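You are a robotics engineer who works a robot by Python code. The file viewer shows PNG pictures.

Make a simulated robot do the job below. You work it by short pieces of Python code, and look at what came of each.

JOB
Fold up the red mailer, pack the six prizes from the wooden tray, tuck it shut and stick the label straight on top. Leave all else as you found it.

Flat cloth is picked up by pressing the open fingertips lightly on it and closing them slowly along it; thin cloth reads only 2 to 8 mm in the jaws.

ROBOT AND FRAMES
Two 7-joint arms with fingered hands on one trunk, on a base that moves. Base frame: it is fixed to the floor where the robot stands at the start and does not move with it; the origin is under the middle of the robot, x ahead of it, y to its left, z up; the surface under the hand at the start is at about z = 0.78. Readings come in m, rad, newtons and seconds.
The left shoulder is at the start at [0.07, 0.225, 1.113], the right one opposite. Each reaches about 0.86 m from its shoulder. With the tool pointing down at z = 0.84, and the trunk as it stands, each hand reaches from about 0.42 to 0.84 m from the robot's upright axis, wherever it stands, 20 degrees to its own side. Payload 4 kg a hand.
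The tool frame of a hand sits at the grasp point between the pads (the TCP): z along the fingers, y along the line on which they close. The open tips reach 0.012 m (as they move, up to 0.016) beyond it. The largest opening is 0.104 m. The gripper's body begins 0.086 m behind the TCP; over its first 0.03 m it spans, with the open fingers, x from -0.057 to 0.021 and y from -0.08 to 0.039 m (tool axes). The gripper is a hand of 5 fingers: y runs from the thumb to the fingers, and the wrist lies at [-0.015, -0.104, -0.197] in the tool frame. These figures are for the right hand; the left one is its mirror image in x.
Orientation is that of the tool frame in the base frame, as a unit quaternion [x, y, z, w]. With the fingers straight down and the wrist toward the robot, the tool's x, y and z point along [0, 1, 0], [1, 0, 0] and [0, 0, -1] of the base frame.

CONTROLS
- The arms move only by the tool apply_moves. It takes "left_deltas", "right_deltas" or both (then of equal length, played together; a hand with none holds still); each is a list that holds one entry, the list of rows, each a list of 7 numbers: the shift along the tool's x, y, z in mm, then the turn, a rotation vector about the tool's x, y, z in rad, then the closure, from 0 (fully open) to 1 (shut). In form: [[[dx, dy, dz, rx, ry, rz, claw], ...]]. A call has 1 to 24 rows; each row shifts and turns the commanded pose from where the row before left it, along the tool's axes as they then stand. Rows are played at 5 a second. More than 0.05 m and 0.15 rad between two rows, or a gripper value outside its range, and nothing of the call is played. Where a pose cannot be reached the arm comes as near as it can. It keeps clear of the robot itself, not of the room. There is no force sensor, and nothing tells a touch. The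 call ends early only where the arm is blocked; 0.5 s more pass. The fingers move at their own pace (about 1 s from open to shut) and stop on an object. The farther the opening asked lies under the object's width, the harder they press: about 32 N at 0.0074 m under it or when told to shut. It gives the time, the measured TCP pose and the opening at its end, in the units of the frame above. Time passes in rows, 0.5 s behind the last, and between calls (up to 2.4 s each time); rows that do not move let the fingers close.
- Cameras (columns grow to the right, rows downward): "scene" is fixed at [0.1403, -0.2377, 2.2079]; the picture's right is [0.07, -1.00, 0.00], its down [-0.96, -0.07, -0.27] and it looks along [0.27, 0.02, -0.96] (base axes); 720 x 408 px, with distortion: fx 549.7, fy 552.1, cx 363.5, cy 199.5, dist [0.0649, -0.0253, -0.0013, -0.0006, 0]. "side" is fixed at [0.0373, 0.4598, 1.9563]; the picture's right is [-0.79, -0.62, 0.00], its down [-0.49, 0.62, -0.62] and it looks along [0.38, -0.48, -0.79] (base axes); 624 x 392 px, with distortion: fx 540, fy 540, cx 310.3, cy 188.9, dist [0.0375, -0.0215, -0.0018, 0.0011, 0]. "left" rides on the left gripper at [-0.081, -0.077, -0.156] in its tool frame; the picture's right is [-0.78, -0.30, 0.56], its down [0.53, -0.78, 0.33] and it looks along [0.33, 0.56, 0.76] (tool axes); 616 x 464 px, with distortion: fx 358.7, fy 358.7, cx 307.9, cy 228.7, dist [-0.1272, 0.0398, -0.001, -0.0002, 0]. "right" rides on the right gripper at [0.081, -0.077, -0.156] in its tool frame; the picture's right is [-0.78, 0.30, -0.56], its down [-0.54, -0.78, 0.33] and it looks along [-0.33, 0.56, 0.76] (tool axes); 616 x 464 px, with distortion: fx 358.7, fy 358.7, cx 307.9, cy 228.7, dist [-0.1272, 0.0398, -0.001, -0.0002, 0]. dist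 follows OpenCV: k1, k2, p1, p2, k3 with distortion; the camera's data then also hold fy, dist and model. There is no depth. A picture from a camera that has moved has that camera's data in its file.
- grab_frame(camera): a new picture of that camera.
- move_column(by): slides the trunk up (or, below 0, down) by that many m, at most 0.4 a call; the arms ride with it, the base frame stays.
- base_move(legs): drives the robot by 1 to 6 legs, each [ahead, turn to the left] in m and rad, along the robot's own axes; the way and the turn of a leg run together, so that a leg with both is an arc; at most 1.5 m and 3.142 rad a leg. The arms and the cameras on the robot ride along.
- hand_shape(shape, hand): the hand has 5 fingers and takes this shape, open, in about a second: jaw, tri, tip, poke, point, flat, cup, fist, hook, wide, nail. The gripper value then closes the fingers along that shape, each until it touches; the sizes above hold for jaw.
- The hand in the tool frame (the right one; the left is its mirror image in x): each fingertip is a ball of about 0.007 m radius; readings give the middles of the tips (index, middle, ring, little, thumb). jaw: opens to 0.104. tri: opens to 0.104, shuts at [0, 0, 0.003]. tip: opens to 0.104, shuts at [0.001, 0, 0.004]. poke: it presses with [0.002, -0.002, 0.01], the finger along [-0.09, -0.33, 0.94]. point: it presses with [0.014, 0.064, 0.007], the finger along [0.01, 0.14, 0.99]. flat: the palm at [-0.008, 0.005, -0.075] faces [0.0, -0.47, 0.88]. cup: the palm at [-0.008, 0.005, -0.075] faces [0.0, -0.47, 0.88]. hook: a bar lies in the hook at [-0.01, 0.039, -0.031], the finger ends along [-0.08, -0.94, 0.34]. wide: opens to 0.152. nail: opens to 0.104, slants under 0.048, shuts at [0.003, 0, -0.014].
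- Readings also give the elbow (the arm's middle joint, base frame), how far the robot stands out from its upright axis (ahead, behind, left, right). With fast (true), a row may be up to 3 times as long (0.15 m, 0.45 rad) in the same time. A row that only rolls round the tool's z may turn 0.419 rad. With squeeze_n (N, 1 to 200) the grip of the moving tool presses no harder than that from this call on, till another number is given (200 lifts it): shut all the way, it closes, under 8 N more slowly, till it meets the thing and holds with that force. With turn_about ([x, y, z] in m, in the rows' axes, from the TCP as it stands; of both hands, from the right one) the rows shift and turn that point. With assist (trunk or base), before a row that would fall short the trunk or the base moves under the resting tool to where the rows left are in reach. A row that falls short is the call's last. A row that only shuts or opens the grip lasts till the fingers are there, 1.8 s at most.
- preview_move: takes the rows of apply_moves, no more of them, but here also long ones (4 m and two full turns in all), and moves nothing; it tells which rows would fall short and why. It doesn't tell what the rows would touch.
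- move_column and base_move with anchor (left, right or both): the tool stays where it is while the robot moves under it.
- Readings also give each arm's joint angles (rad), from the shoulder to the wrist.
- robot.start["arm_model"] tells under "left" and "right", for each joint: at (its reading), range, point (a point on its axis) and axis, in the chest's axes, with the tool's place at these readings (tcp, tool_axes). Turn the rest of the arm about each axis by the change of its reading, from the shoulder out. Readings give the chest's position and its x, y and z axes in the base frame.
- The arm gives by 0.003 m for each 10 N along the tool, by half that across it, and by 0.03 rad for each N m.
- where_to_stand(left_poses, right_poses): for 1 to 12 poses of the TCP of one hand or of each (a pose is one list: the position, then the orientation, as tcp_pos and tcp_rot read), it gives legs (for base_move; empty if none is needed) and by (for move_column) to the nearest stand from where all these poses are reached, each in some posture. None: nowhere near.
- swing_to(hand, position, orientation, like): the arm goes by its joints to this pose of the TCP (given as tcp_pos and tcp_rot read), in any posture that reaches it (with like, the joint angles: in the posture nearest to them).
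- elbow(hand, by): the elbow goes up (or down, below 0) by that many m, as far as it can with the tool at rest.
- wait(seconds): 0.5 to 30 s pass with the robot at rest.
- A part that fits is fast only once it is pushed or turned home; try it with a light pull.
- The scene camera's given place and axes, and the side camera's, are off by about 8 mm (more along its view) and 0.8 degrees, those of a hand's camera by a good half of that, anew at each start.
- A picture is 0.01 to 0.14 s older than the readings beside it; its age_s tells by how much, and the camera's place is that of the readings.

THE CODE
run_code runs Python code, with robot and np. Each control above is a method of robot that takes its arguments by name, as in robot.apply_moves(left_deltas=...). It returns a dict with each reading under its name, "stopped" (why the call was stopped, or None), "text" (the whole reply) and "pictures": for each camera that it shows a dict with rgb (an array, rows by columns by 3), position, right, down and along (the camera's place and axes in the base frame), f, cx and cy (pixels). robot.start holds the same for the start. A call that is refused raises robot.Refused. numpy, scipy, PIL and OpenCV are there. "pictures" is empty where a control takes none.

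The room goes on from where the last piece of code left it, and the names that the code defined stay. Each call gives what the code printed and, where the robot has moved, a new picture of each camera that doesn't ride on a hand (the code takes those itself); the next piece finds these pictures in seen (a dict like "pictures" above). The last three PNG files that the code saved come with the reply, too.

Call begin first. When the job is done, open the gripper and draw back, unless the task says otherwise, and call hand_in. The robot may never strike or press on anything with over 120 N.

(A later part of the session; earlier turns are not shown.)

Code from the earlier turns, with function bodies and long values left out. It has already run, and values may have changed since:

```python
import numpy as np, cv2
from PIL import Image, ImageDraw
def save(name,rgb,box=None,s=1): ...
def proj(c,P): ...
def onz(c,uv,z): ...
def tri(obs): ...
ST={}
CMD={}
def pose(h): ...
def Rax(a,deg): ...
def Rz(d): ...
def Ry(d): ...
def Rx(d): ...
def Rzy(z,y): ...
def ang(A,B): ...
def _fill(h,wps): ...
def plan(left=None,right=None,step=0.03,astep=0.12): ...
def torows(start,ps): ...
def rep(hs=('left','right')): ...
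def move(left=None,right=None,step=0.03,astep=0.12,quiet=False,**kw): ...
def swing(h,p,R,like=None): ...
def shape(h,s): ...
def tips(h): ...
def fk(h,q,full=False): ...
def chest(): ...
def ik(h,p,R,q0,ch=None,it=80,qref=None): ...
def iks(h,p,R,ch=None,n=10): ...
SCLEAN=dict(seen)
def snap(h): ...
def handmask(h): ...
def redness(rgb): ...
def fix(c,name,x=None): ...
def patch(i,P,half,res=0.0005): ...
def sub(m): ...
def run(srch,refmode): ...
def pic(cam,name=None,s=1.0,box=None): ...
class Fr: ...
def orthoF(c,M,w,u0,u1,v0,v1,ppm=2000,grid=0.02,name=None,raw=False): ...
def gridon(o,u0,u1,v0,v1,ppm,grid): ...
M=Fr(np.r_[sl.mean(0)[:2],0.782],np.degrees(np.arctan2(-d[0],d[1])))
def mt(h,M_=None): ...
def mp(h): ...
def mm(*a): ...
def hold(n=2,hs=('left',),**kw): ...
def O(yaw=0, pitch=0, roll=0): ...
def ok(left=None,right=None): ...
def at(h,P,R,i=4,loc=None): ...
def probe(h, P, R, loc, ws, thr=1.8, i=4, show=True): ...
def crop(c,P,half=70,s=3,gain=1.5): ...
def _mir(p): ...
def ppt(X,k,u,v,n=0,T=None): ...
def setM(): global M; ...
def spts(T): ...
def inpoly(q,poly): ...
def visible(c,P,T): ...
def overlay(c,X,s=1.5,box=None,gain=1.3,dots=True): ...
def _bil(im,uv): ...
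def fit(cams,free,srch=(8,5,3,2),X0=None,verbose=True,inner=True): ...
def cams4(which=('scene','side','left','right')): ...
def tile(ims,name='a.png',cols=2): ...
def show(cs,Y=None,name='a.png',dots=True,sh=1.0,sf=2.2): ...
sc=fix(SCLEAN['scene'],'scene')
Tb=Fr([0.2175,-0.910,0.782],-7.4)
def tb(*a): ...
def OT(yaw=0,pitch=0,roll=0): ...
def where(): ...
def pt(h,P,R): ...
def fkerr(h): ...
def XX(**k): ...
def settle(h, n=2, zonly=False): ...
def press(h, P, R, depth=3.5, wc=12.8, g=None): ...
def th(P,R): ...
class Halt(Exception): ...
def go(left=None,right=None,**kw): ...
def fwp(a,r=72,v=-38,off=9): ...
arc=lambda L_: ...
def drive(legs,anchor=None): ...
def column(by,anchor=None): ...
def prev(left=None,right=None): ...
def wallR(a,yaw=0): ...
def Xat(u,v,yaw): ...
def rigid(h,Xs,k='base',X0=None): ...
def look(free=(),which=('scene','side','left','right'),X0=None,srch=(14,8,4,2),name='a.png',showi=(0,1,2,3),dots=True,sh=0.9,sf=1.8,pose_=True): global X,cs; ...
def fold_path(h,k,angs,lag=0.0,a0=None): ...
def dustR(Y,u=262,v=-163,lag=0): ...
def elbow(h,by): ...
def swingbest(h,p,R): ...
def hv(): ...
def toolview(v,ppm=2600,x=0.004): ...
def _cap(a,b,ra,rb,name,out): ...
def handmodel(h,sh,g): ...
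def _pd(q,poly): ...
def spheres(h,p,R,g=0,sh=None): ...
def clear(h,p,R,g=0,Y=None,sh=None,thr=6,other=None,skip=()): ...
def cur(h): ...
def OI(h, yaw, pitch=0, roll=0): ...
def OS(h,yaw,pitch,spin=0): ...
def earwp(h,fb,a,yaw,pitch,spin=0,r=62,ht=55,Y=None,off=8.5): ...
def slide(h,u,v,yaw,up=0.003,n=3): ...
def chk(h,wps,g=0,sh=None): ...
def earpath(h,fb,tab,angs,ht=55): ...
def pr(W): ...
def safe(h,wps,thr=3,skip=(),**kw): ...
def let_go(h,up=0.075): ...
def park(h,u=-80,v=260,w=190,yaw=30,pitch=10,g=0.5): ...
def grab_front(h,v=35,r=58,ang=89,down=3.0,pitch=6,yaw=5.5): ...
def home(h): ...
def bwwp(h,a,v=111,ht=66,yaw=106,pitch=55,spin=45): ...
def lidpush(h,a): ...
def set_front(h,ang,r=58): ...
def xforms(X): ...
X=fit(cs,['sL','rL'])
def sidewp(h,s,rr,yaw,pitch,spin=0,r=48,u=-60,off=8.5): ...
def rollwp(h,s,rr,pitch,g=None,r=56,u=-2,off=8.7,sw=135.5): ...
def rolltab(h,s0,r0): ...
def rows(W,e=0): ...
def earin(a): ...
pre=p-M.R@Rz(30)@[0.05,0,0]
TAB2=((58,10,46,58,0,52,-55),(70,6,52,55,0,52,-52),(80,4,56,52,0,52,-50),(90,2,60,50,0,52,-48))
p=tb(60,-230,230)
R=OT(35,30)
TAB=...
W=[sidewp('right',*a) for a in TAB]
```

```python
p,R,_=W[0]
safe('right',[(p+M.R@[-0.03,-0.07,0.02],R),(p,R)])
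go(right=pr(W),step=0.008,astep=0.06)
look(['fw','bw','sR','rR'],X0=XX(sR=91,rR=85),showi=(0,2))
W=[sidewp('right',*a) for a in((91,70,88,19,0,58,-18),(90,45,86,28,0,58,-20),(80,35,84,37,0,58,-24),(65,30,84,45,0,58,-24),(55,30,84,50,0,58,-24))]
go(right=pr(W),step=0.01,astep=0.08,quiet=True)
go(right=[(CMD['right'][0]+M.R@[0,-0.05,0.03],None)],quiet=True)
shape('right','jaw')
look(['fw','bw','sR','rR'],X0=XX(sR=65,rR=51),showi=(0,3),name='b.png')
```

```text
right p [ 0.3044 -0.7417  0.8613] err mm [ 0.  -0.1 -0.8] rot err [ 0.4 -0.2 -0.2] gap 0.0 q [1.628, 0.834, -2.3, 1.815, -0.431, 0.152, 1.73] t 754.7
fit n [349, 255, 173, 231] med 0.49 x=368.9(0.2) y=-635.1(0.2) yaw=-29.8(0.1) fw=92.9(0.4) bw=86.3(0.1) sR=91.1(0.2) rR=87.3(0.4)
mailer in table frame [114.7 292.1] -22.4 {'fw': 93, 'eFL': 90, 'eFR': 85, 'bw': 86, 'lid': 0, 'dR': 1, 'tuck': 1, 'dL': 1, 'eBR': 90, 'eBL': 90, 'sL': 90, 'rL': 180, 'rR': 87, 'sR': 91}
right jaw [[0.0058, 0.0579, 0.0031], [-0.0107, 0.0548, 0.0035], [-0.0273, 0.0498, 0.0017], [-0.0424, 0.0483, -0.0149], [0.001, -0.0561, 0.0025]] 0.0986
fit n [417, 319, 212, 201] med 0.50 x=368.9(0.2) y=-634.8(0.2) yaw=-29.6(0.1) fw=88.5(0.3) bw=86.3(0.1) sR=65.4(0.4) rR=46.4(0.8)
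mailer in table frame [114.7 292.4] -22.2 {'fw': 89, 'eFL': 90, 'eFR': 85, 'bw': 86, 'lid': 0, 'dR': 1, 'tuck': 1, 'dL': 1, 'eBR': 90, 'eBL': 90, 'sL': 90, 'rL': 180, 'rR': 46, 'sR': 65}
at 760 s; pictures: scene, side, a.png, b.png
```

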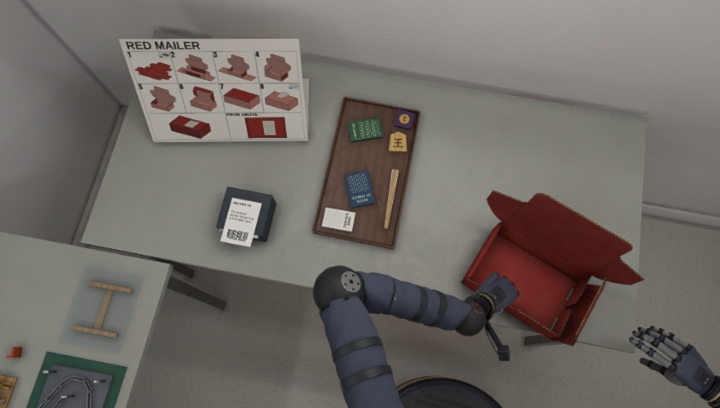

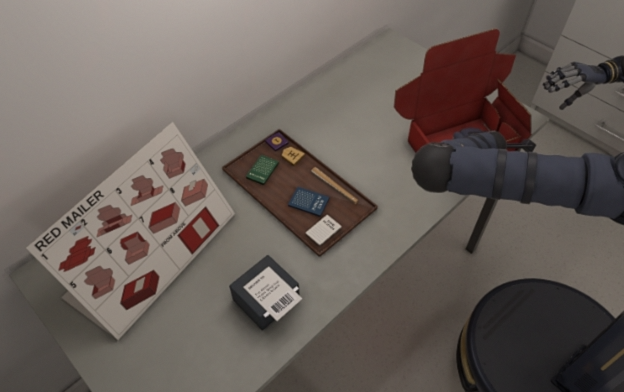

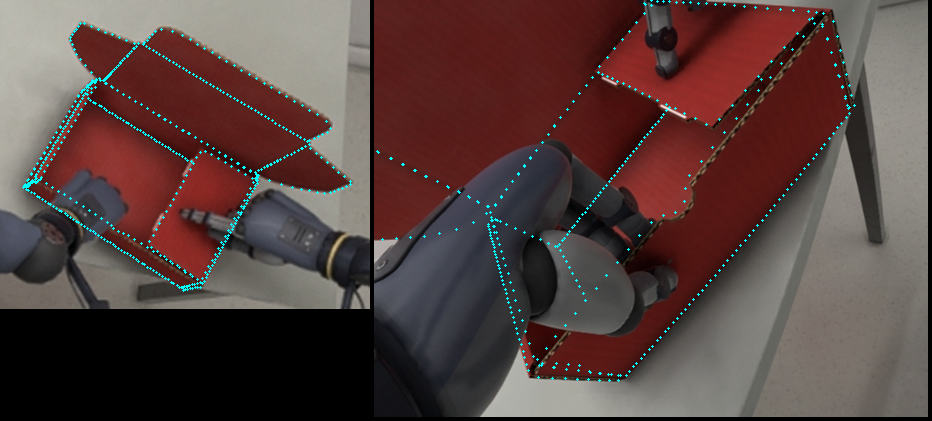

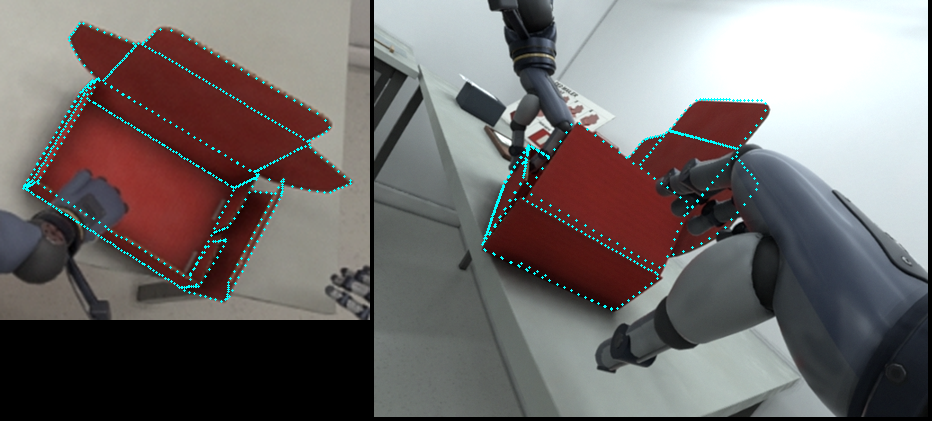

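```python
go(left=[(CMD['left'][0]+M.R@[-0.0025,0,0],None)]*2,step=0.002,quiet=True)
W=rolltab('right',65,47);p,R,g,_=W[0]
safe('right',[(p+M.R@[0,-0.035,0.02],R,g)]);e=settle('right');print(e)
go(right=rows(W[:6],e),step=0.008,astep=0.06)
look(['fw','bw','sR','rR'],X0=W[5][3],showi=None)
go(right=rows(W[6:10],e),step=0.02,astep=0.06);print(mt('right')[[0,1,4]].ravel())
look(['fw','bw','sR','rR'],X0=W[9][3],showi=(2,3))
```

```text
[-0.001   0.0002 -0.0044]
right p [ 0.305  -0.7232  0.8823] err mm [0.3 0.3 0.1] rot err [ 0.3 -0.1 -0.1] gap 0.0722 q [1.785, 0.707, -2.391, 1.854, -0.956, 0.178, 2.396] t 767.3
fit n [336, 244, 159, 171] med 0.50 x=366.2(0.2) y=-634.5(0.2) yaw=-30.3(0.1) fw=94.2(0.5) bw=86.2(0.1) sR=90.6(0.2) rR=84.1(0.6)
mailer in table frame [112.  292.4] -22.9 {'fw': 94, 'eFL': 90, 'eFR': 85, 'bw': 86, 'lid': 0, 'dR': 1, 'tuck': 1, 'dL': 1, 'eBR': 90, 'eBL': 90, 'sL': 90, 'rL': 180, 'rR': 84, 'sR': 91}
right p [ 0.3051 -0.7223  0.8489] err mm [-2.2 -3.4  5.6] rot err [-0.3 -0.1 -0.2] gap 0.0359 q [1.791, 0.555, -2.508, 1.792, -0.946, 0.117, 2.468] t 768.6
[ -14.7  -88.    63.6    3.2  -83.2   65.2   -7.  -127.7   66.5]
fit n [333, 195, 182, 213] med 0.53 x=368.0(0.2) y=-630.5(0.2) yaw=-29.3(0.1) fw=89.7(0.3) bw=86.4(0.1) sR=89.0(0.2) rR=120.5(1.5)
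mailer in table frame [113.3 296.5] -21.9 {'fw': 90, 'eFL': 90, 'eFR': 85, 'bw': 86, 'lid': 0, 'dR': 1, 'tuck': 1, 'dL': 1, 'eBR': 90, 'eBL': 90, 'sL': 90, 'rL': 180, 'rR': 121, 'sR': 89}
at 769 s; pictures: scene, side, a.png
```

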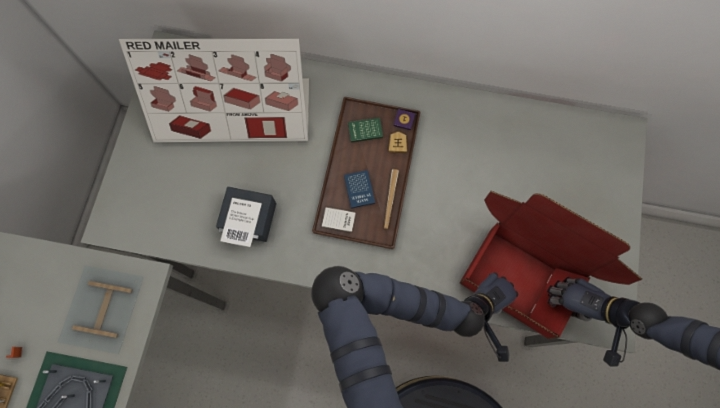

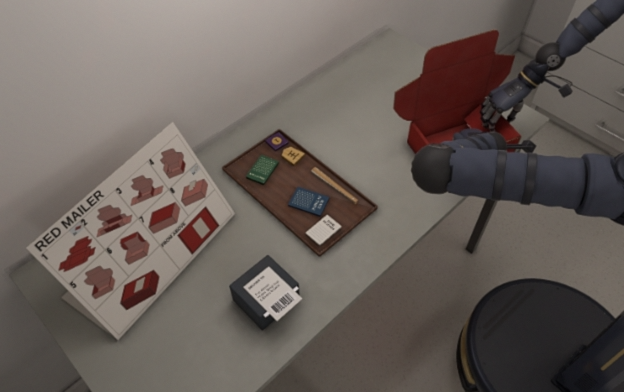

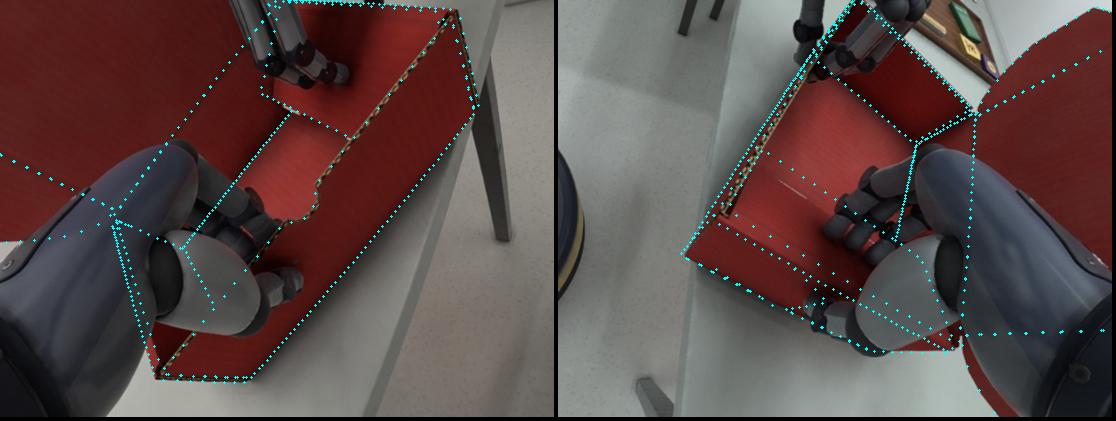

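```python
X['rR']=135
W=rolltab('right',65,47)
wp=[(w[0]+[0,0,dz],w[1],max(w[2],0.66)) for w,dz in zip(W[10:],(0.002,0.002,0.002,0.003,0.004,0.005,0.005))]
go(right=wp[1:4],step=0.02,astep=0.06,squeeze_n=30);print(mt('right')[[0,1,4]].ravel())
go(right=wp[4:],step=0.02,astep=0.06);print(mt('right')[[0,1,4]].ravel())
go(right=[(None,None,1.0)]);hold(3,('right',));print(mt('right')[[0,1,4]].ravel(),ST['right_finger_gap'])
cs=cams4();tile([np.clip(c['rgb']*1.6,0,255).astype(np.uint8) for c in cs[2:]])
```

```text
right p [ 0.3013 -0.7248  0.8238] err mm [ 0.6 -1.   2.3] rot err [-0.1 -0.1  0.1] gap 0.0303 q [1.717, 0.56, -2.492, 1.759, -0.958, 0.098, 2.424] t 770.0
[ -18.8  -93.9   37.2   -2.   -92.6   38.3  -12.4 -133.2   39.1]
right p [ 0.2977 -0.7297  0.8223] err mm [1.1 1.4 5.3] rot err [ 0.1 -0.4  0. ] gap 0.023 q [1.709, 0.588, -2.485, 1.765, -0.965, 0.101, 2.403] t 771.2
[ -18.8 -103.3   35.9   -1.8 -102.1   36.6  -13.1 -134.8   39. ]
right p [ 0.2977 -0.7296  0.8224] err mm [1.1 1.5 5.4] rot err [ 0.2 -0.5  0. ] gap 0.0223 q [1.707, 0.588, -2.484, 1.765, -0.965, 0.101, 2.402] t 772.0
[ -18.8 -103.5   36.    -2.1 -101.9   37.4  -12.7 -134.2   39.8] 0.0209
at 773 s; pictures: scene, side, a.png
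```

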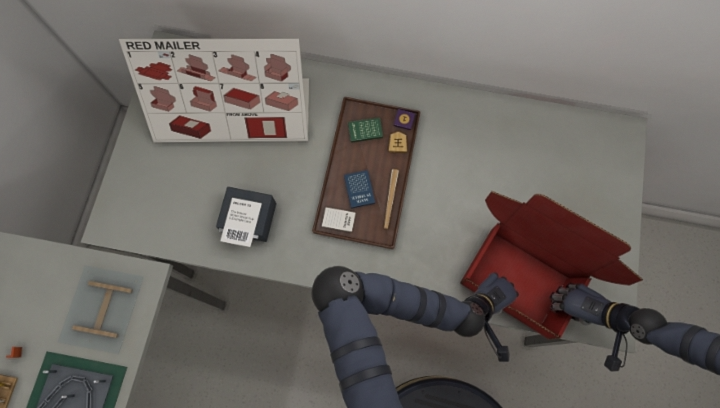

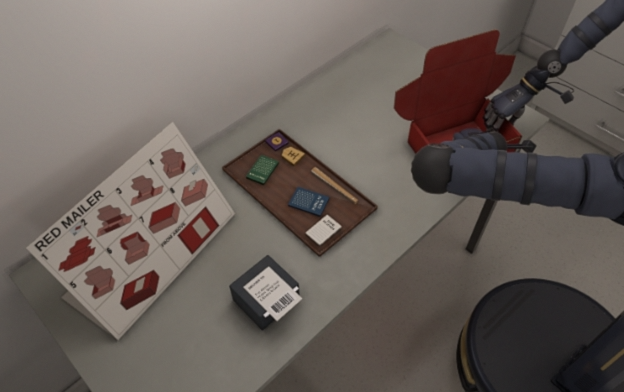

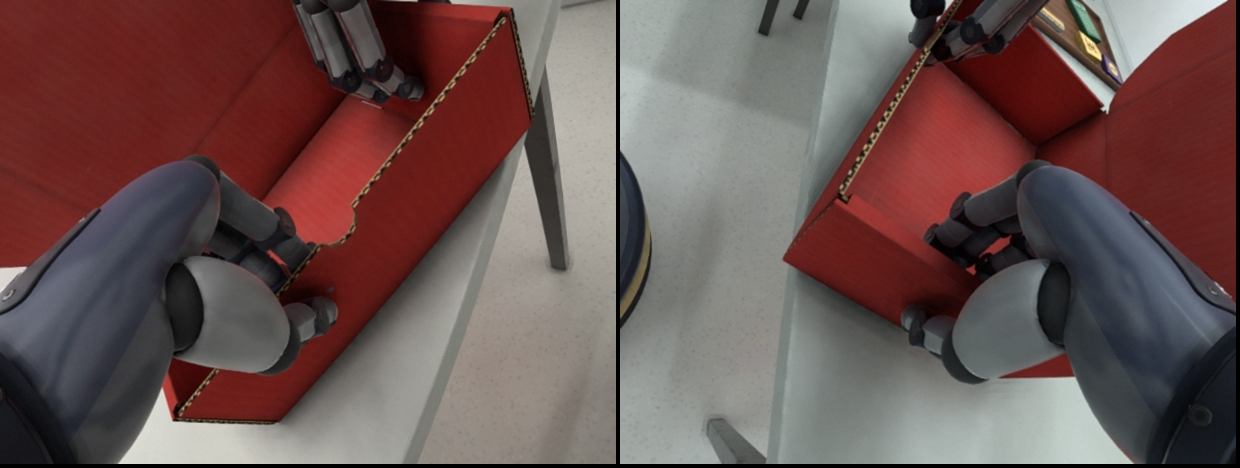

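```python
for dz in(0.004,0.003,0.003):
    go(right=[(CMD['right'][0]+[0,0,dz],None)]*4,step=0.003);print(mt('right')[[0,1,4]].ravel(),ST['right_finger_gap'])
    if ST['right_finger_gap']<0.013: break
cs=cams4();tile([np.clip(c['rgb']*1.6,0,255).astype(np.uint8) for c in cs[2:]])
```

```text
right p [ 0.2973 -0.7308  0.8209] err mm [ 0.7  0.3 -0.1] rot err [-0.1 -0.2 -0. ] gap 0.0191 q [1.712, 0.59, -2.489, 1.768, -0.963, 0.103, 2.403] t 773.8
[ -19.9 -106.6   36.3   -1.7 -105.5   36.4  -13.6 -134.7   38.1] 0.0191
right p [ 0.2961 -0.7327  0.8219] err mm [-0.5 -1.6 -2.1] rot err [-0.3 -0.1 -0.2] gap 0.0109 q [1.721, 0.588, -2.499, 1.773, -0.96, 0.099, 2.409] t 775.3
[ -26.7 -115.5   37.6   -2.8 -114.6   37.8  -15.7 -133.    38.6] 0.0109
at 775 s; pictures: scene, side, a.png
```

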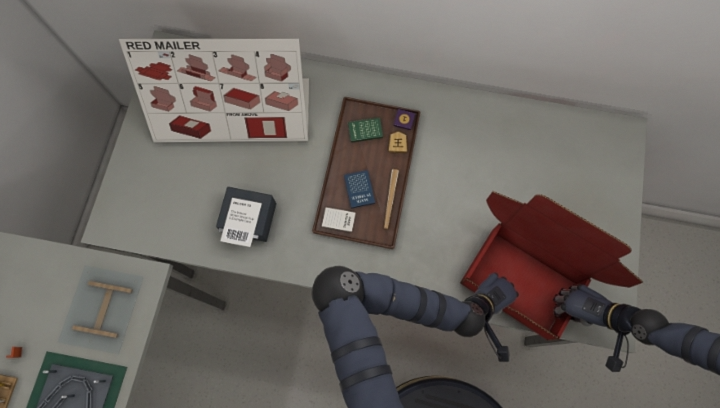

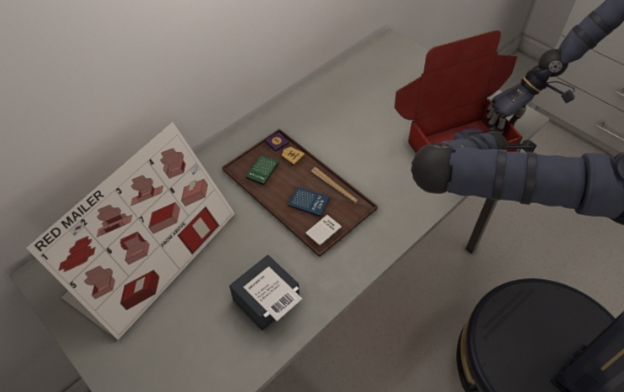

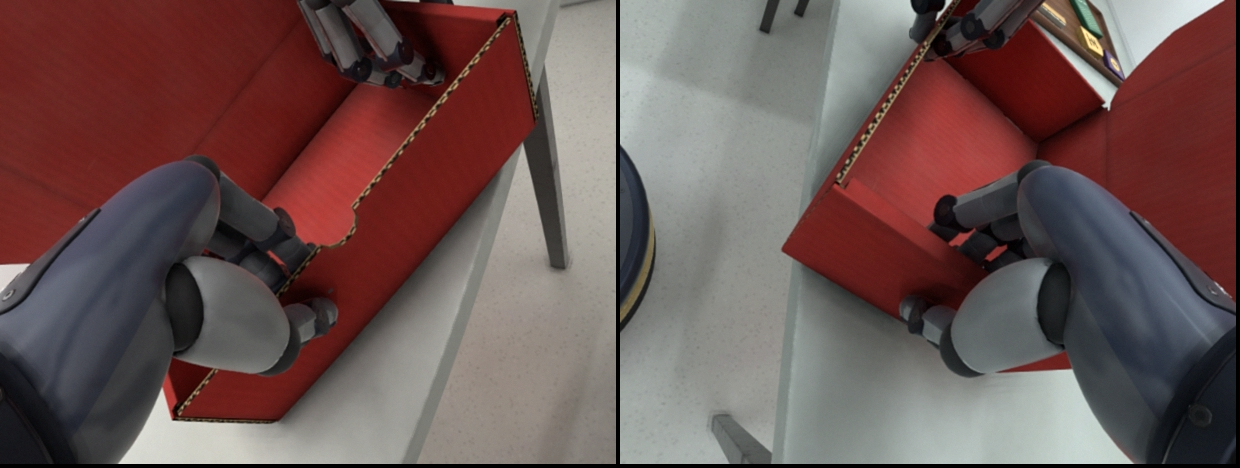

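```python
go(right=[(CMD['right'][0]-[0,0,0.005],None)]*3,step=0.003,quiet=True);print(ST['right_finger_gap'])
go(right=[(CMD['right'][0]+[0,0,0.003],None)]*2,step=0.003,quiet=True)
go(right=[(None,None,0.6)],quiet=True);hold(2,('right',))
go(right=[(CMD['right'][0]+[0,0,0.09],None)],quiet=True)
X.update(sR=90,rR=180,eFR=90,eBR=90)
safe('right',[(mm(10,-290,170),OI('right',55,10),0.5)])
look(['fw','bw','lid','sR','rR'],showi=None)
X.update(sR=90,rR=180)
slide('left',160,370,0,n=4)
let_go('left');safe('left',[(mm(-20,260,180),OI('left',40,10),0.5)])
look(['fw','bw','lid','sR','rR','sL','rL'],showi=None)
tile([np.clip(c['rgb']*1.6,0,255).astype(np.uint8) for c in cs[2:]])
```

```text
0.0101
STOPPED None ['right hand out of reach, approached as far as the arm can: row 3 (row 3: joint 3, 7 at its end (1 is at the shoulder); short by 0.027 m and 0.105 rad)']
right p [ 0.2752 -0.7834  0.9249] err mm [ 40.4 104.9 -27.1] rot err [-4.3  5.2 23.6] gap 0.0463 q [2.049, 0.887, -2.564, 2.046, -1.426, 0.199, 2.972] t 781.4
Traceback (most recent call last):
  File "code101", line 7, in <module>
    safe('right',[(mm(10,-290,170),OI('right',55,10),0.5)])
    ~~~~^^^^^^^^^^^^^^^^^^^^^^^^^^^^^^^^^^^^^^^^^^^^^^^^^^^
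Halt: move
at 781 s; pictures: scene, side
```

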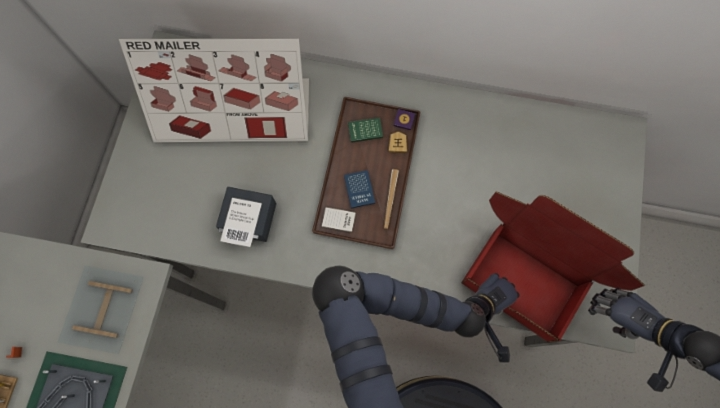

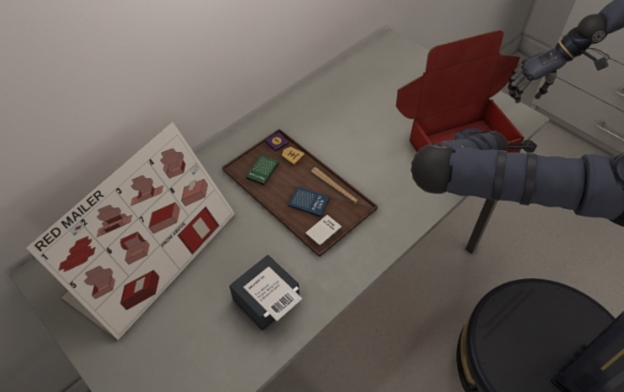

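```python
for d,yw in(([0.0,-0.22,0.03],90),([0.02,-0.2,0.02],100),([0,-0.15,0],90)):
    w=[(CMD['right'][0]+Tb.R@d,OI('right',yw,10))]
    if ok(right=w): safe('right',w);break
print(Tb.inv(CMD['right'][0]))
home('right')
look(['fw','bw','lid','sR','rR'],showi=None)
X.update(sR=90,rR=180)
slide('left',160,370,0,n=4)
let_go('left');safe('left',[(mm(-20,260,180),OI('left',40,10),0.5)])
safe('right',[(mm(-20,-260,180),OI('right',40,10),0.5)])
look(['fw','bw','lid','sR','rR','sL','rL'],showi=None)
tile([np.clip(c['rgb']*1.6,0,255).astype(np.uint8) for c in cs[2:]])
```

```text
[ 0.0409 -0.087   0.1729]
right p [ 0.2653 -1.0326  1.0194] err mm [-0.3  0.1 -0.6] rot err [-0.2 -0.2 -0.2] gap 0.0514 q [1.426, 1.524, -1.435, 1.899, 1.47, -0.922, 0.147] t 786.7
fit n [377, 272, 215, 52] med 0.34 x=360.3(0.2) y=-636.0(0.2) yaw=-32.4(0.1) fw=88.7(0.2) bw=85.1(0.4) lid=1.0(0.5) sR=89.9(0.2) rR=177.6(0.5)
mailer in table frame [106.3 290.2] -25.0 {'fw': 89, 'eFL': 90, 'eFR': 90, 'bw': 85, 'lid': 1, 'dR': 1, 'tuck': 1, 'dL': 1, 'eBR': 90, 'eBL': 90, 'sL': 90, 'rL': 180, 'rR': 178, 'sR': 90}
fit n [434, 328, 197, 17] med 0.46 x=420.7(0.2) y=-571.4(0.2) yaw=-13.8(0.1) fw=88.7(0.2) bw=85.8(0.4) lid=0.4(0.5)
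mailer in table frame [157.9 362. ] -6.4 {'fw': 89, 'eFL': 90, 'eFR': 90, 'bw': 86, 'lid': 0, 'dR': 1, 'tuck': 1, 'dL': 1, 'eBR': 90, 'eBL': 90, 'sL': 90, 'rL': 180, 'rR': 180, 'sR': 90}
fit n [472, 357, 261, 268] med 0.51 x=419.5(0.3) y=-571.3(0.3) yaw=-13.2(0.1) fw=89.3(0.3) bw=86.3(0.4) lid=-0.4(0.6) sR=89.9(0.3) rR=177.5(0.4) sL=84.1(0.3) rL=178.6(0.8)
mailer in table frame [156.7 361.9] -5.8 {'fw': 89, 'eFL': 90, 'eFR': 90, 'bw': 86, 'lid': 0, 'dR': 1, 'tuck': 1, 'dL': 1, 'eBR': 90, 'eBL': 90, 'sL': 84, 'rL': 179, 'rR': 177, 'sR': 90}
at 799 s; pictures: scene, side, a.png
```

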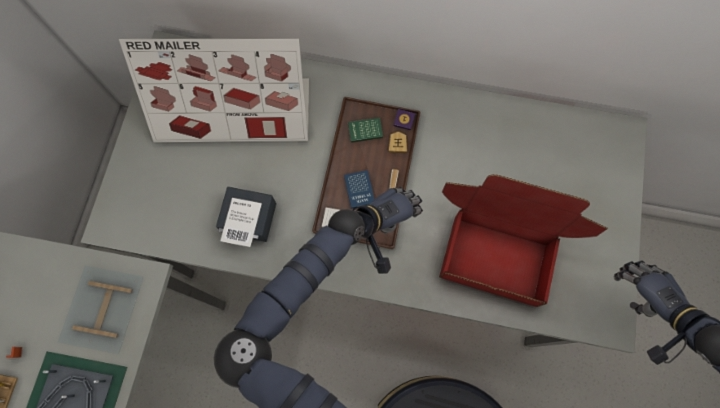

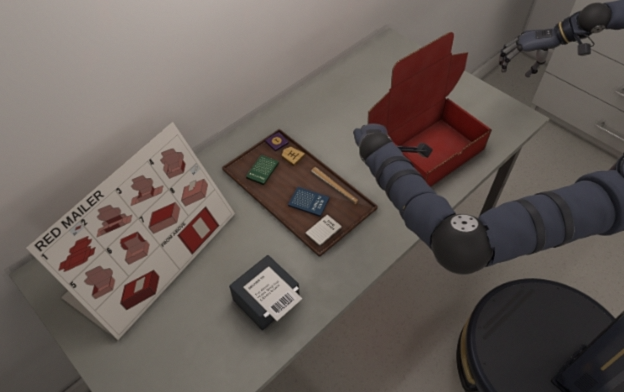

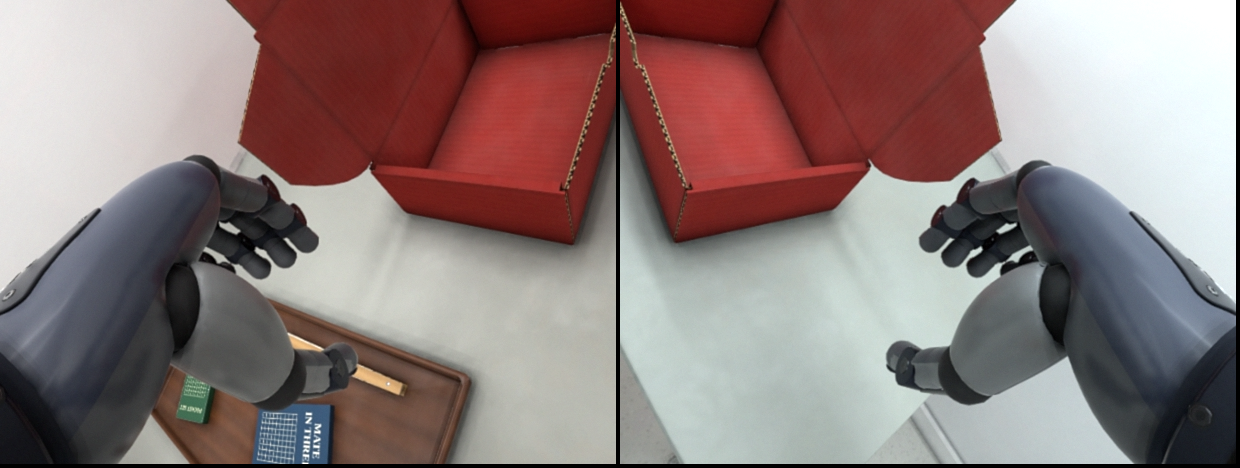

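```python
X.update(sR=90,rR=180,sL=90,rL=180)
def chestTb(): return Tb.inv(ST['chest position'])*1000,np.degrees(ST['robot x, y, heading'][2])-Tb.yaw
def goto(u,v,hd,back=False):
    p,h0=chestTb();d=np.array([u-p[0],v-p[1]]);a=np.degrees(np.arctan2(d[1],d[0]));L_=np.linalg.norm(d)/1000
    if back: a=(a+360)%360-180;L_=-L_
    drive([[0,np.radians(a-h0)],[L_,0]]);p,h0=chestTb();drive([[0,np.radians(hd-h0)]])
column(0.21)
safe('right',[(tb(40,20,420),OT(10,10),0.5)])
goto(-240,470,0)
print(Tb.inv(CMD['left'][0]),Tb.inv(CMD['right'][0]))
safe('right',[(tb(130,-20,420),OT(0,0),0.5)])
safe('left',[(tb(220,850,400),OT(-20,0),0.0)])
column(-0.22)
PV=[]
for p,R in((tb(215,840,150),OT(-5,0)),(tb(370,830,140),OT(-10,5)),(tb(420,860,130),OT(-45,0))):
    safe('left',[(p,R)]);hold(3);PV.append(pic('left'))
for i,c in enumerate(PV): save('p%d.png'%i,np.clip(c['rgb']*1.4,0,255).astype(np.uint8),(256,0,616,464),2.2)
```

```text
column None [-0.1448, -0.527, 1.433]
base None [0.0386, -0.4194, 0.53] [-238.  465.  651.] 37.8
base None [0.0402, -0.4169, -0.121] [-238.  465.  651.] 0.5
[0.3206 0.7941 0.3919] [0.229  0.1853 0.4191]
column None [0.0401, -0.4188, 1.2147]
at 823 s; pictures: scene, side, p0.png, p1.png, p2.png
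```

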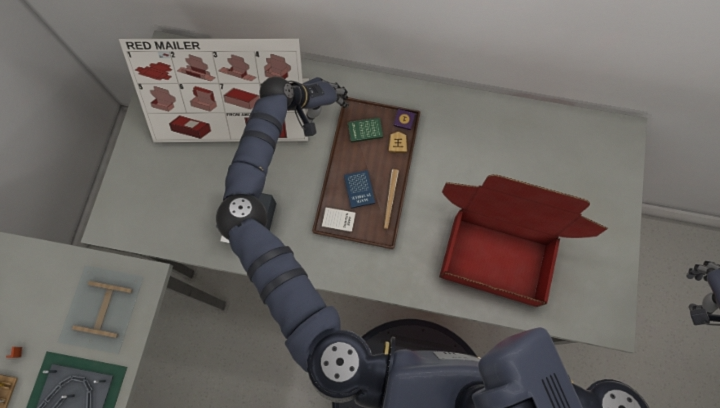

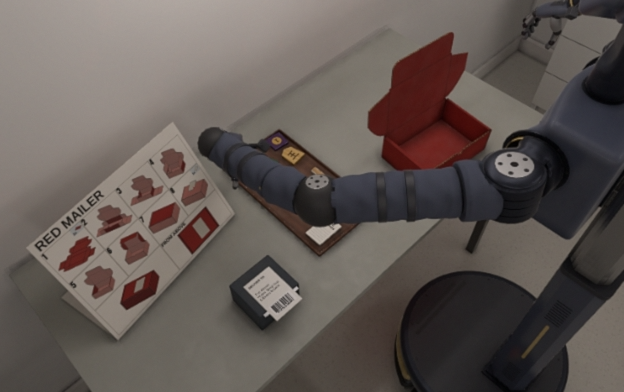

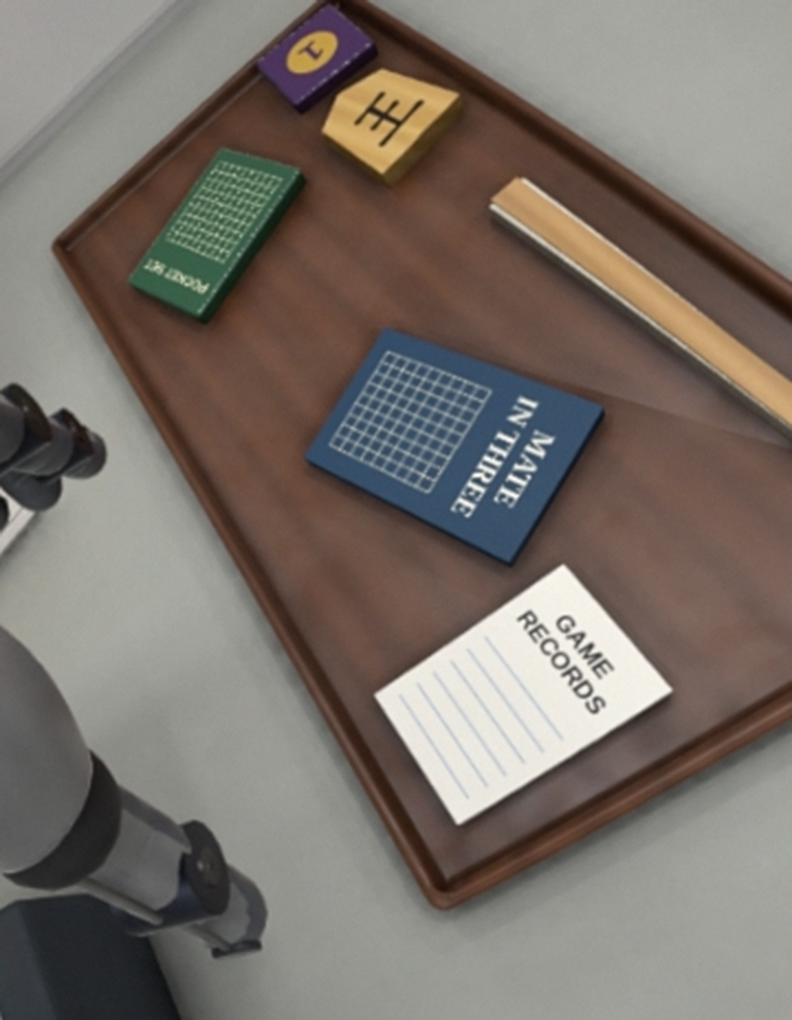

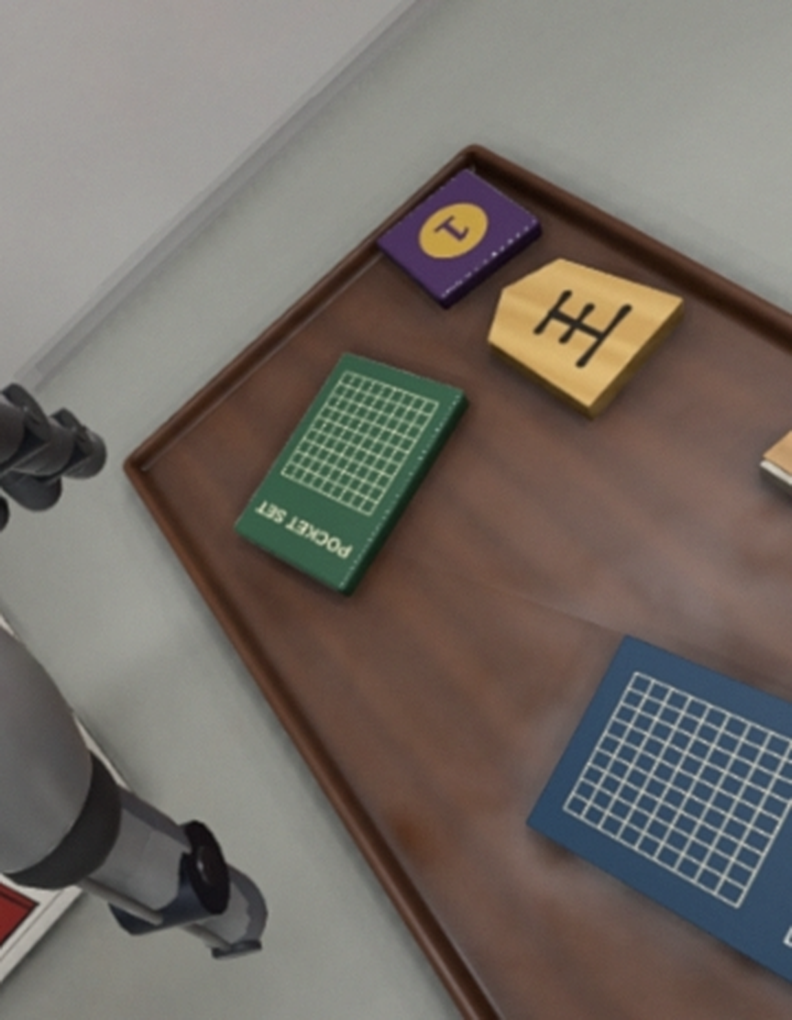

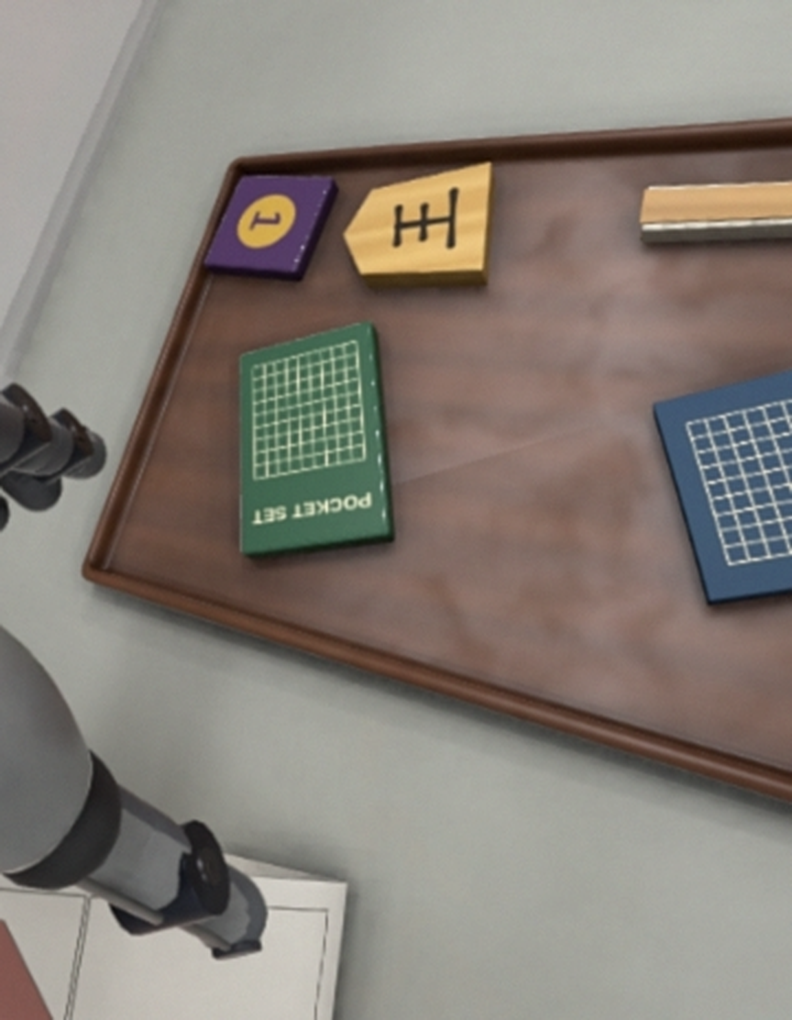

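```python
def px(a): return (np.array(a,float)+.5)/2.2-.5+[256,0]
def spx(a): return proj(SCLEAN['scene'],np.array([0.92-a[1]/1500,-0.05-a[0]/1500,0.78]))
OBS={'purple':[[(330,5),(466,169),(240,175)],[(375,42),(540,219),(333,177)],[(297,100),(441,297),(296,272)],[(258,62),(376,239),(205,262)]],
'shogi':[[(335,97),(503,289),(344,236)],[(381,68),(562,258),(373,188)],[(462,93),(684,297),(493,162)],[(385,173),(589,405),(485,271)],[(321,130),(487,339),(363,276)]],
'green':[[(222,149),(343,353),(240,354)],[(302,168),(466,390),(372,322)],[(201,312),(342,587),(389,534)],[(131,277),(235,525),(242,549)]],
'blue':[[(386,329),(626,635),(653,403)],[(305,455),(527,822),(706,600)]],
'fan':[[(523,177),None,(648,185)],[(490,203),None,(641,222)]],
'rim':[[(55,246),(127,465),(85,572)],[None,(473,148),(234,160)]],
'floor':[[(207,322),(349,595),(395,541)],[(391,184),(593,416),(487,286)],[(302,110),(446,307),(302,281)]]}
IT={}
for k,v in OBS.items():
    IT[k]=[]
    for o in v:
        P,e=tri([(c,px(a)) for c,a in zip(PV,o) if a]);IT[k].append(Tb.inv(P)*1000);print(k,np.round(IT[k][-1],1),'err %.1f'%np.abs(e).max())
for a,b in zip([(564,564),(673,689),(457,824),(374,695)],[(209,620),(200,698),(79,684),(86,605)]):
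    P,e=tri([(PV[0],px(a)),(sc,spx(b))]);print('pad',np.round(Tb.inv(P)*1000,1),np.abs(e).max(),np.round(Tb.inv(onz(PV[0],px(a),0.797))*1000,1))
zb=np.mean([p[2] for p in IT['blue']])/1000+0.782
for a in((605,405),(510,560)): print('blue',np.round(Tb.inv(onz(PV[0],px(a),zb))*1000,1))
for b in[(345,425),(373,427),(343,676),(327,674)]: print('fan',np.round(Tb.inv(onz(sc,spx(b),0.798))*1000,1))
print('rim',Tb.inv(onz(PV[0],px((441,903)),0.796)))
```

```text
purple [524.9 632.5  12.5] err 0.9
purple [476.2 636.6  12.7] err 0.7
purple [479.9 685.1  13.7] err 1.7
purple [528.  681.1  14. ] err 1.3
shogi [459.6 671.1  17.4] err 1.1
shogi [452.5 647.8  17.7] err 0.5
shogi [407.1 636.   15.3] err 1.5
shogi [400.2 685.1  14.9] err 1.4
shogi [446.9 689.4  17.6] err 1.5
green [491.7 728.3  15.1] err 1.2
green [438.7 708.3  14.2] err 1.4
green [409.1 791.2  14.6] err 2.0
green [462.4 809.4  15.4] err 1.0
blue [335.6 731.8  11.1] err 0.7
blue [310.3 791.6  11.4] err 1.4
fan [349.8 649.   13.8] err 0.3
fan [349.4 665.8  15.2] err 0.1
rim [534.8 835.8  11.3] err 0.4
rim [530.2 624.   14.1] err 0.6
floor [408.6 791.9   7.1] err 1.5
floor [401.5 684.4   4.3] err 1.9
floor [479.9 685.2   6.5] err 1.6
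pad [211.2 741.   18.1] 0.6 [211.5 740.8  15. ]
pad [159.9 740.5  19.2] 0.3 [160.4 740.   15. ]
pad [159.9 820.3  15.5] 1.1 [159.7 819.7  15. ]
pad [221.7 827.2 -22.7] 0.9 [210.8 820.3  15. ]
blue [250.2 693.4  11.3]
blue [224.5 753.6  11.3]
fan [351.1 667.6  16. ]
fan [352.1 649.1  16. ]
fan [186.2 649.2  16. ]
fan [186.2 659.8  16. ]
rim [0.1412 0.8382 0.014 ]
at 823 s; pictures: none, as the robot has not moved
```

```python
TRAYH=0.018
safe('left',[(tb(300,740,130),OT(-60,0))])
shape('left','tri')
TRI={}
for g in(0.2,0.35,0.5,0.75):
    go(left=[(None,None,g)],quiet=True);hold(3);TRI[g]=np.array(ST['left_fingertips'])[[0,1,4]]*1000;print(g,ST['left_finger_gap'],TRI[g].ravel())
src=r'''
def tt(h='left'): return np.round(Tb.inv(tips(h))[[0,1,4]]*1000,1).ravel()
def reach(h,P,R,g=None,n=2,step=0.008):
    # go to P and take out the steady error (free air only)
    go(**{h:[(P,R,g)]},step=step,quiet=True)
    for i in range(n):
        hold(3,(h,));e=pose(h)[0]-P
        if np.linalg.norm(e)<0.0012: break
        go(**{h:[(CMD[h][0]-e*0.85,R,g)]},quiet=True)
    return CMD[h][0]-P
def over(h,u,v,yaw,gap,w=32,pitch=0):
    R=OT(yaw,pitch);g=1-gap/104
    safe(h,[(tb(u,v,110),R,g)]);hold(2,(h,))
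    return reach(h,tb(u,v,w),R,g,step=0.015)
def descend(h,w0,w1,off,fr=None,thr=2.2,st=1.5):
    # lower the tool from height w0 toward w1 (mm over the table) till it lags
    p=CMD[h][0].copy()
    for w in np.r_[np.arange(w0,w1,-st),w1]:
        p[2]=0.782+w/1000+off[2];go(**{h:[(p.copy(),None)]*2},step=0.004,quiet=True);lag=(pose(h)[0][2]-0.782)*1000-w
        print('%.1f:%.1f'%(w,lag),end=' ')
        if lag>thr: break
    print();return w,lag
def hc(h,name='a.png',box=None,s=1.6):
    c=pic(h);b=box or ((170,110,520,464) if h=='left' else (96,110,446,464));im=np.clip(c['rgb']*1.4,0,255).astype(np.uint8)
    o=np.array(Image.fromarray(im).crop(b).resize((int((b[2]-b[0])*s),int((b[3]-b[1])*s)),Image.LANCZOS))
    if name: Image.fromarray(o).save(name)
    return o
'''
open('lib18.py','w').write(src);exec(src)
off=over('left',276,658,-89,26);print(off,tt());hc('left')
```

```text
left tri [[-0.0088, 0.0566, 0.0034], [0.0097, 0.0597, 0.0042], [0.025, -0.007, -0.0529], [0.0356, -0.0098, -0.0567], [-0.0001, -0.0591, 0.0019]] 0.1032
0.2 0.0829 [ -8.3  48.4   4.2   9.2  49.1   4.2   0.  -49.8   2.5]
0.35 0.0673 [ -9.1  41.2   3.3   8.9  41.4   3.4   0.3 -40.8   3.5]
0.5 0.0512 [ -7.9  32.1   3.8   8.8  33.3   4.7   0.2 -34.1   3.3]
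0.75 0.0254 [ -8.6  20.3   4.2   8.7  19.4   2.4   0.8 -20.3   2.9]
[-0.0009  0.0022  0.002 ] [265.6 638.4  27.2 282.9 639.6  28.9 274.2 679.2  28.5]
at 840 s; pictures: scene, side, a.png
```

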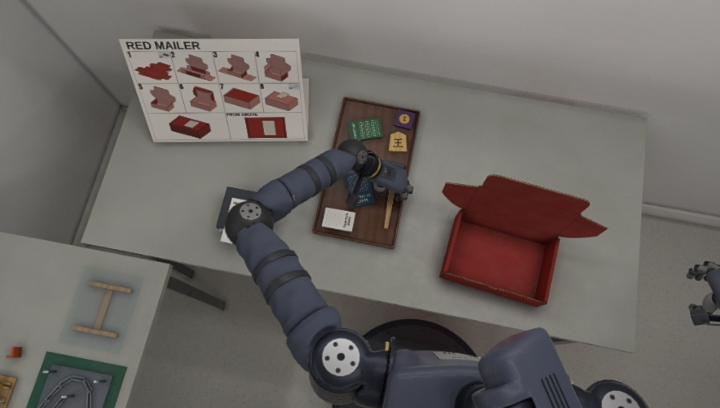

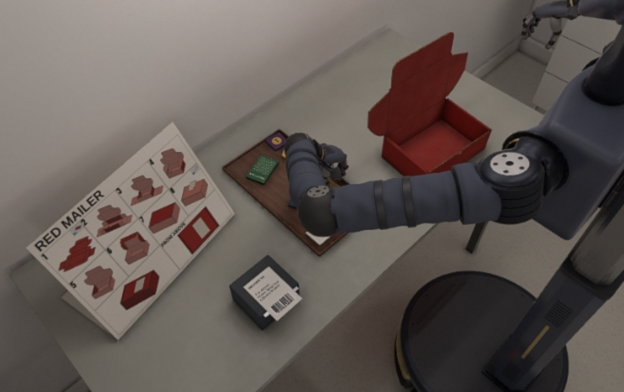

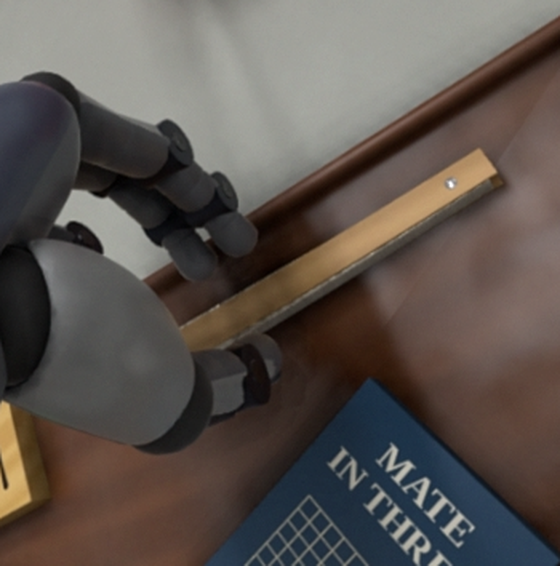

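```python
def topv(h,w,u0,u1,v0,v1,F_=None,name='a.png',ppm=3000,c=None):
    F_=F_ or Tb;c=c or pic(h);c=dict(c);c['rgb']=np.clip(c['rgb']*1.4,0,255).astype(np.uint8)
    o=orthoF(c,F_,w/1000,u0/1000,u1/1000,v0/1000,v1/1000,ppm,0.01 if u1-u0<140 else 0.02)
    for q in F_.inv(tips(h))[[0,1,4]]: cv2.circle(o,(int((v1/1000-q[1])*ppm),int((u1/1000-q[0])*ppm)),int(0.0072*ppm),(0,255,0),1)
    if name: Image.fromarray(o).save(name)
    return o
topv('left',14,170,330,600,720);
```

```text
at 840 s; pictures: a.png
```

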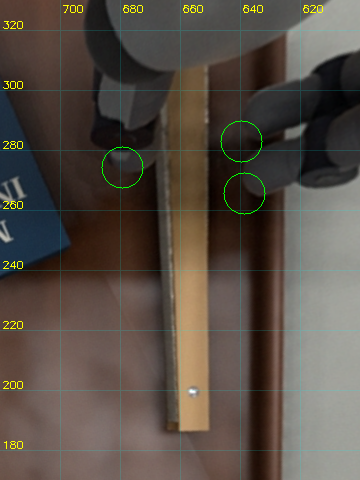

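```python
R=CMD['left'][1]
go(left=[(None,None,0.805)],quiet=True);hold(2)
off=reach('left',tb(277,660,30),R);print(tt())
descend('left',22,13.5,off)
print(tt())
go(left=[(None,None,1.0)],squeeze_n=10,quiet=True);hold(4);print(ST['left_finger_gap'],tt())
GRASP=pose('left')
go(left=[(CMD['left'][0]+[0,0,0.03],None)],step=0.006,quiet=True);print(ST['left_finger_gap'],tt());hc('left');
```

```text
[269.4 642.7  25.3 286.6 642.8  25.2 276.5 678.6  25.9]
22.0:-1.5 20.5:-2.5 19.0:-2.1 17.5:-1.7 16.0:-1.3 14.5:-0.1 13.5:-0.6 
[268.4 643.7   9.8 285.9 644.2   9.7 275.5 669.8  11.7]
0.0161 [268.8 645.   10.  285.8 645.6  10.1 276.5 669.5  11.1]
0.0155 [269.6 645.1  38.9 287.2 646.4  39.  278.7 671.2  39.7]
at 850 s; pictures: scene, side, a.png
```

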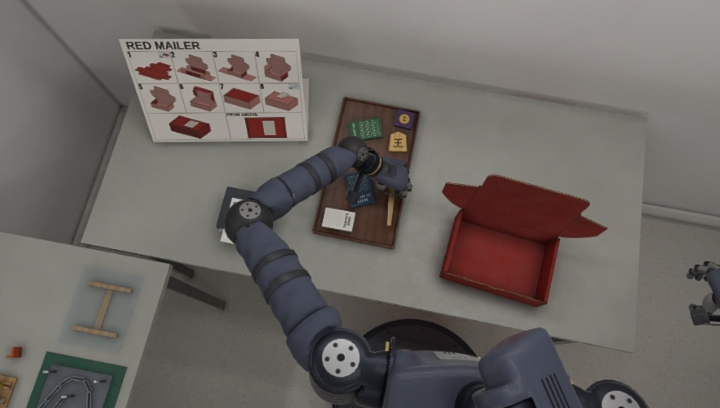

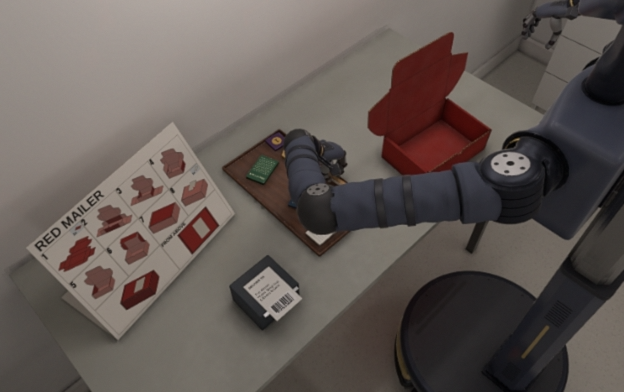

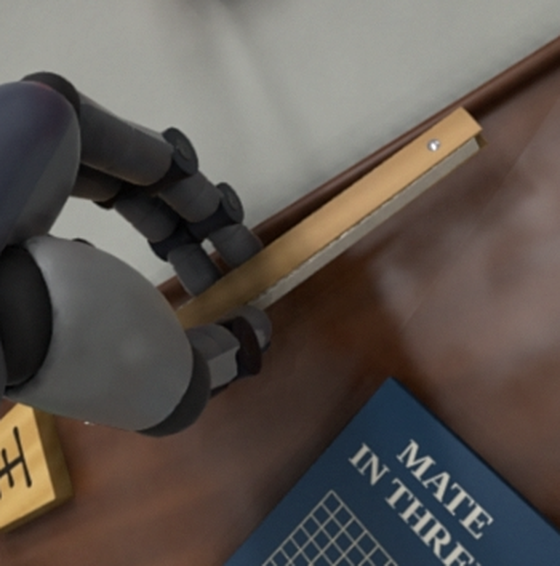

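```python
safe('left',[(tb(270,680,125),None),(tb(170,640,130),OT(-35,0))],step=0.02,astep=0.1)
look([],which=('scene','side'),showi=None)
Rb=O(-1,0)
for u in(24,30,34): print(u,clear('left',mm(u,8,13),Rb,0.78))
safe('left',[(mm(0,20,130),Rb)],step=0.02,astep=0.1);safe('left',[(mm(26,8,95),Rb)],step=0.015)
off=reach('left',mm(28,8,35),Rb);rep(['left']);hc('left');
```

```text
fit n [430, 362] med 0.43 x=419.3(0.2) y=-570.4(0.2) yaw=-13.3(0.1)
mailer in table frame [156.4 362.8] -5.9 {'fw': 89, 'eFL': 90, 'eFR': 90, 'bw': 86, 'lid': 0, 'dR': 1, 'tuck': 1, 'dL': 1, 'eBR': 90, 'eBL': 90, 'sL': 90, 'rL': 180, 'rR': 180, 'sR': 90}
24 midT/base:-1 idxT/base:0 thbT/base:0 midT/table:3 thbT/table:3 idxT/table:4
30 midT/base:-1 idxT/base:0 thbT/base:0 mid1/bw:2 mid2/bw:2 midT/table:3 thbT/table:3
34 mid1/bw:-2 mid2/bw:-2 midT/base:-1 idxT/base:0 thbT/base:0 midT/table:3 thbT/table:3
left p [ 0.4486 -0.5689  0.8172] err mm [ 0.9 -0.7 -0.1] rot err [0.2 0.3 0.2] gap 0.0121 q [1.155, 0.07, -1.817, 1.766, 0.464, -1.492, 1.745] t 862.5
at 862 s; pictures: scene, side, a.png
```

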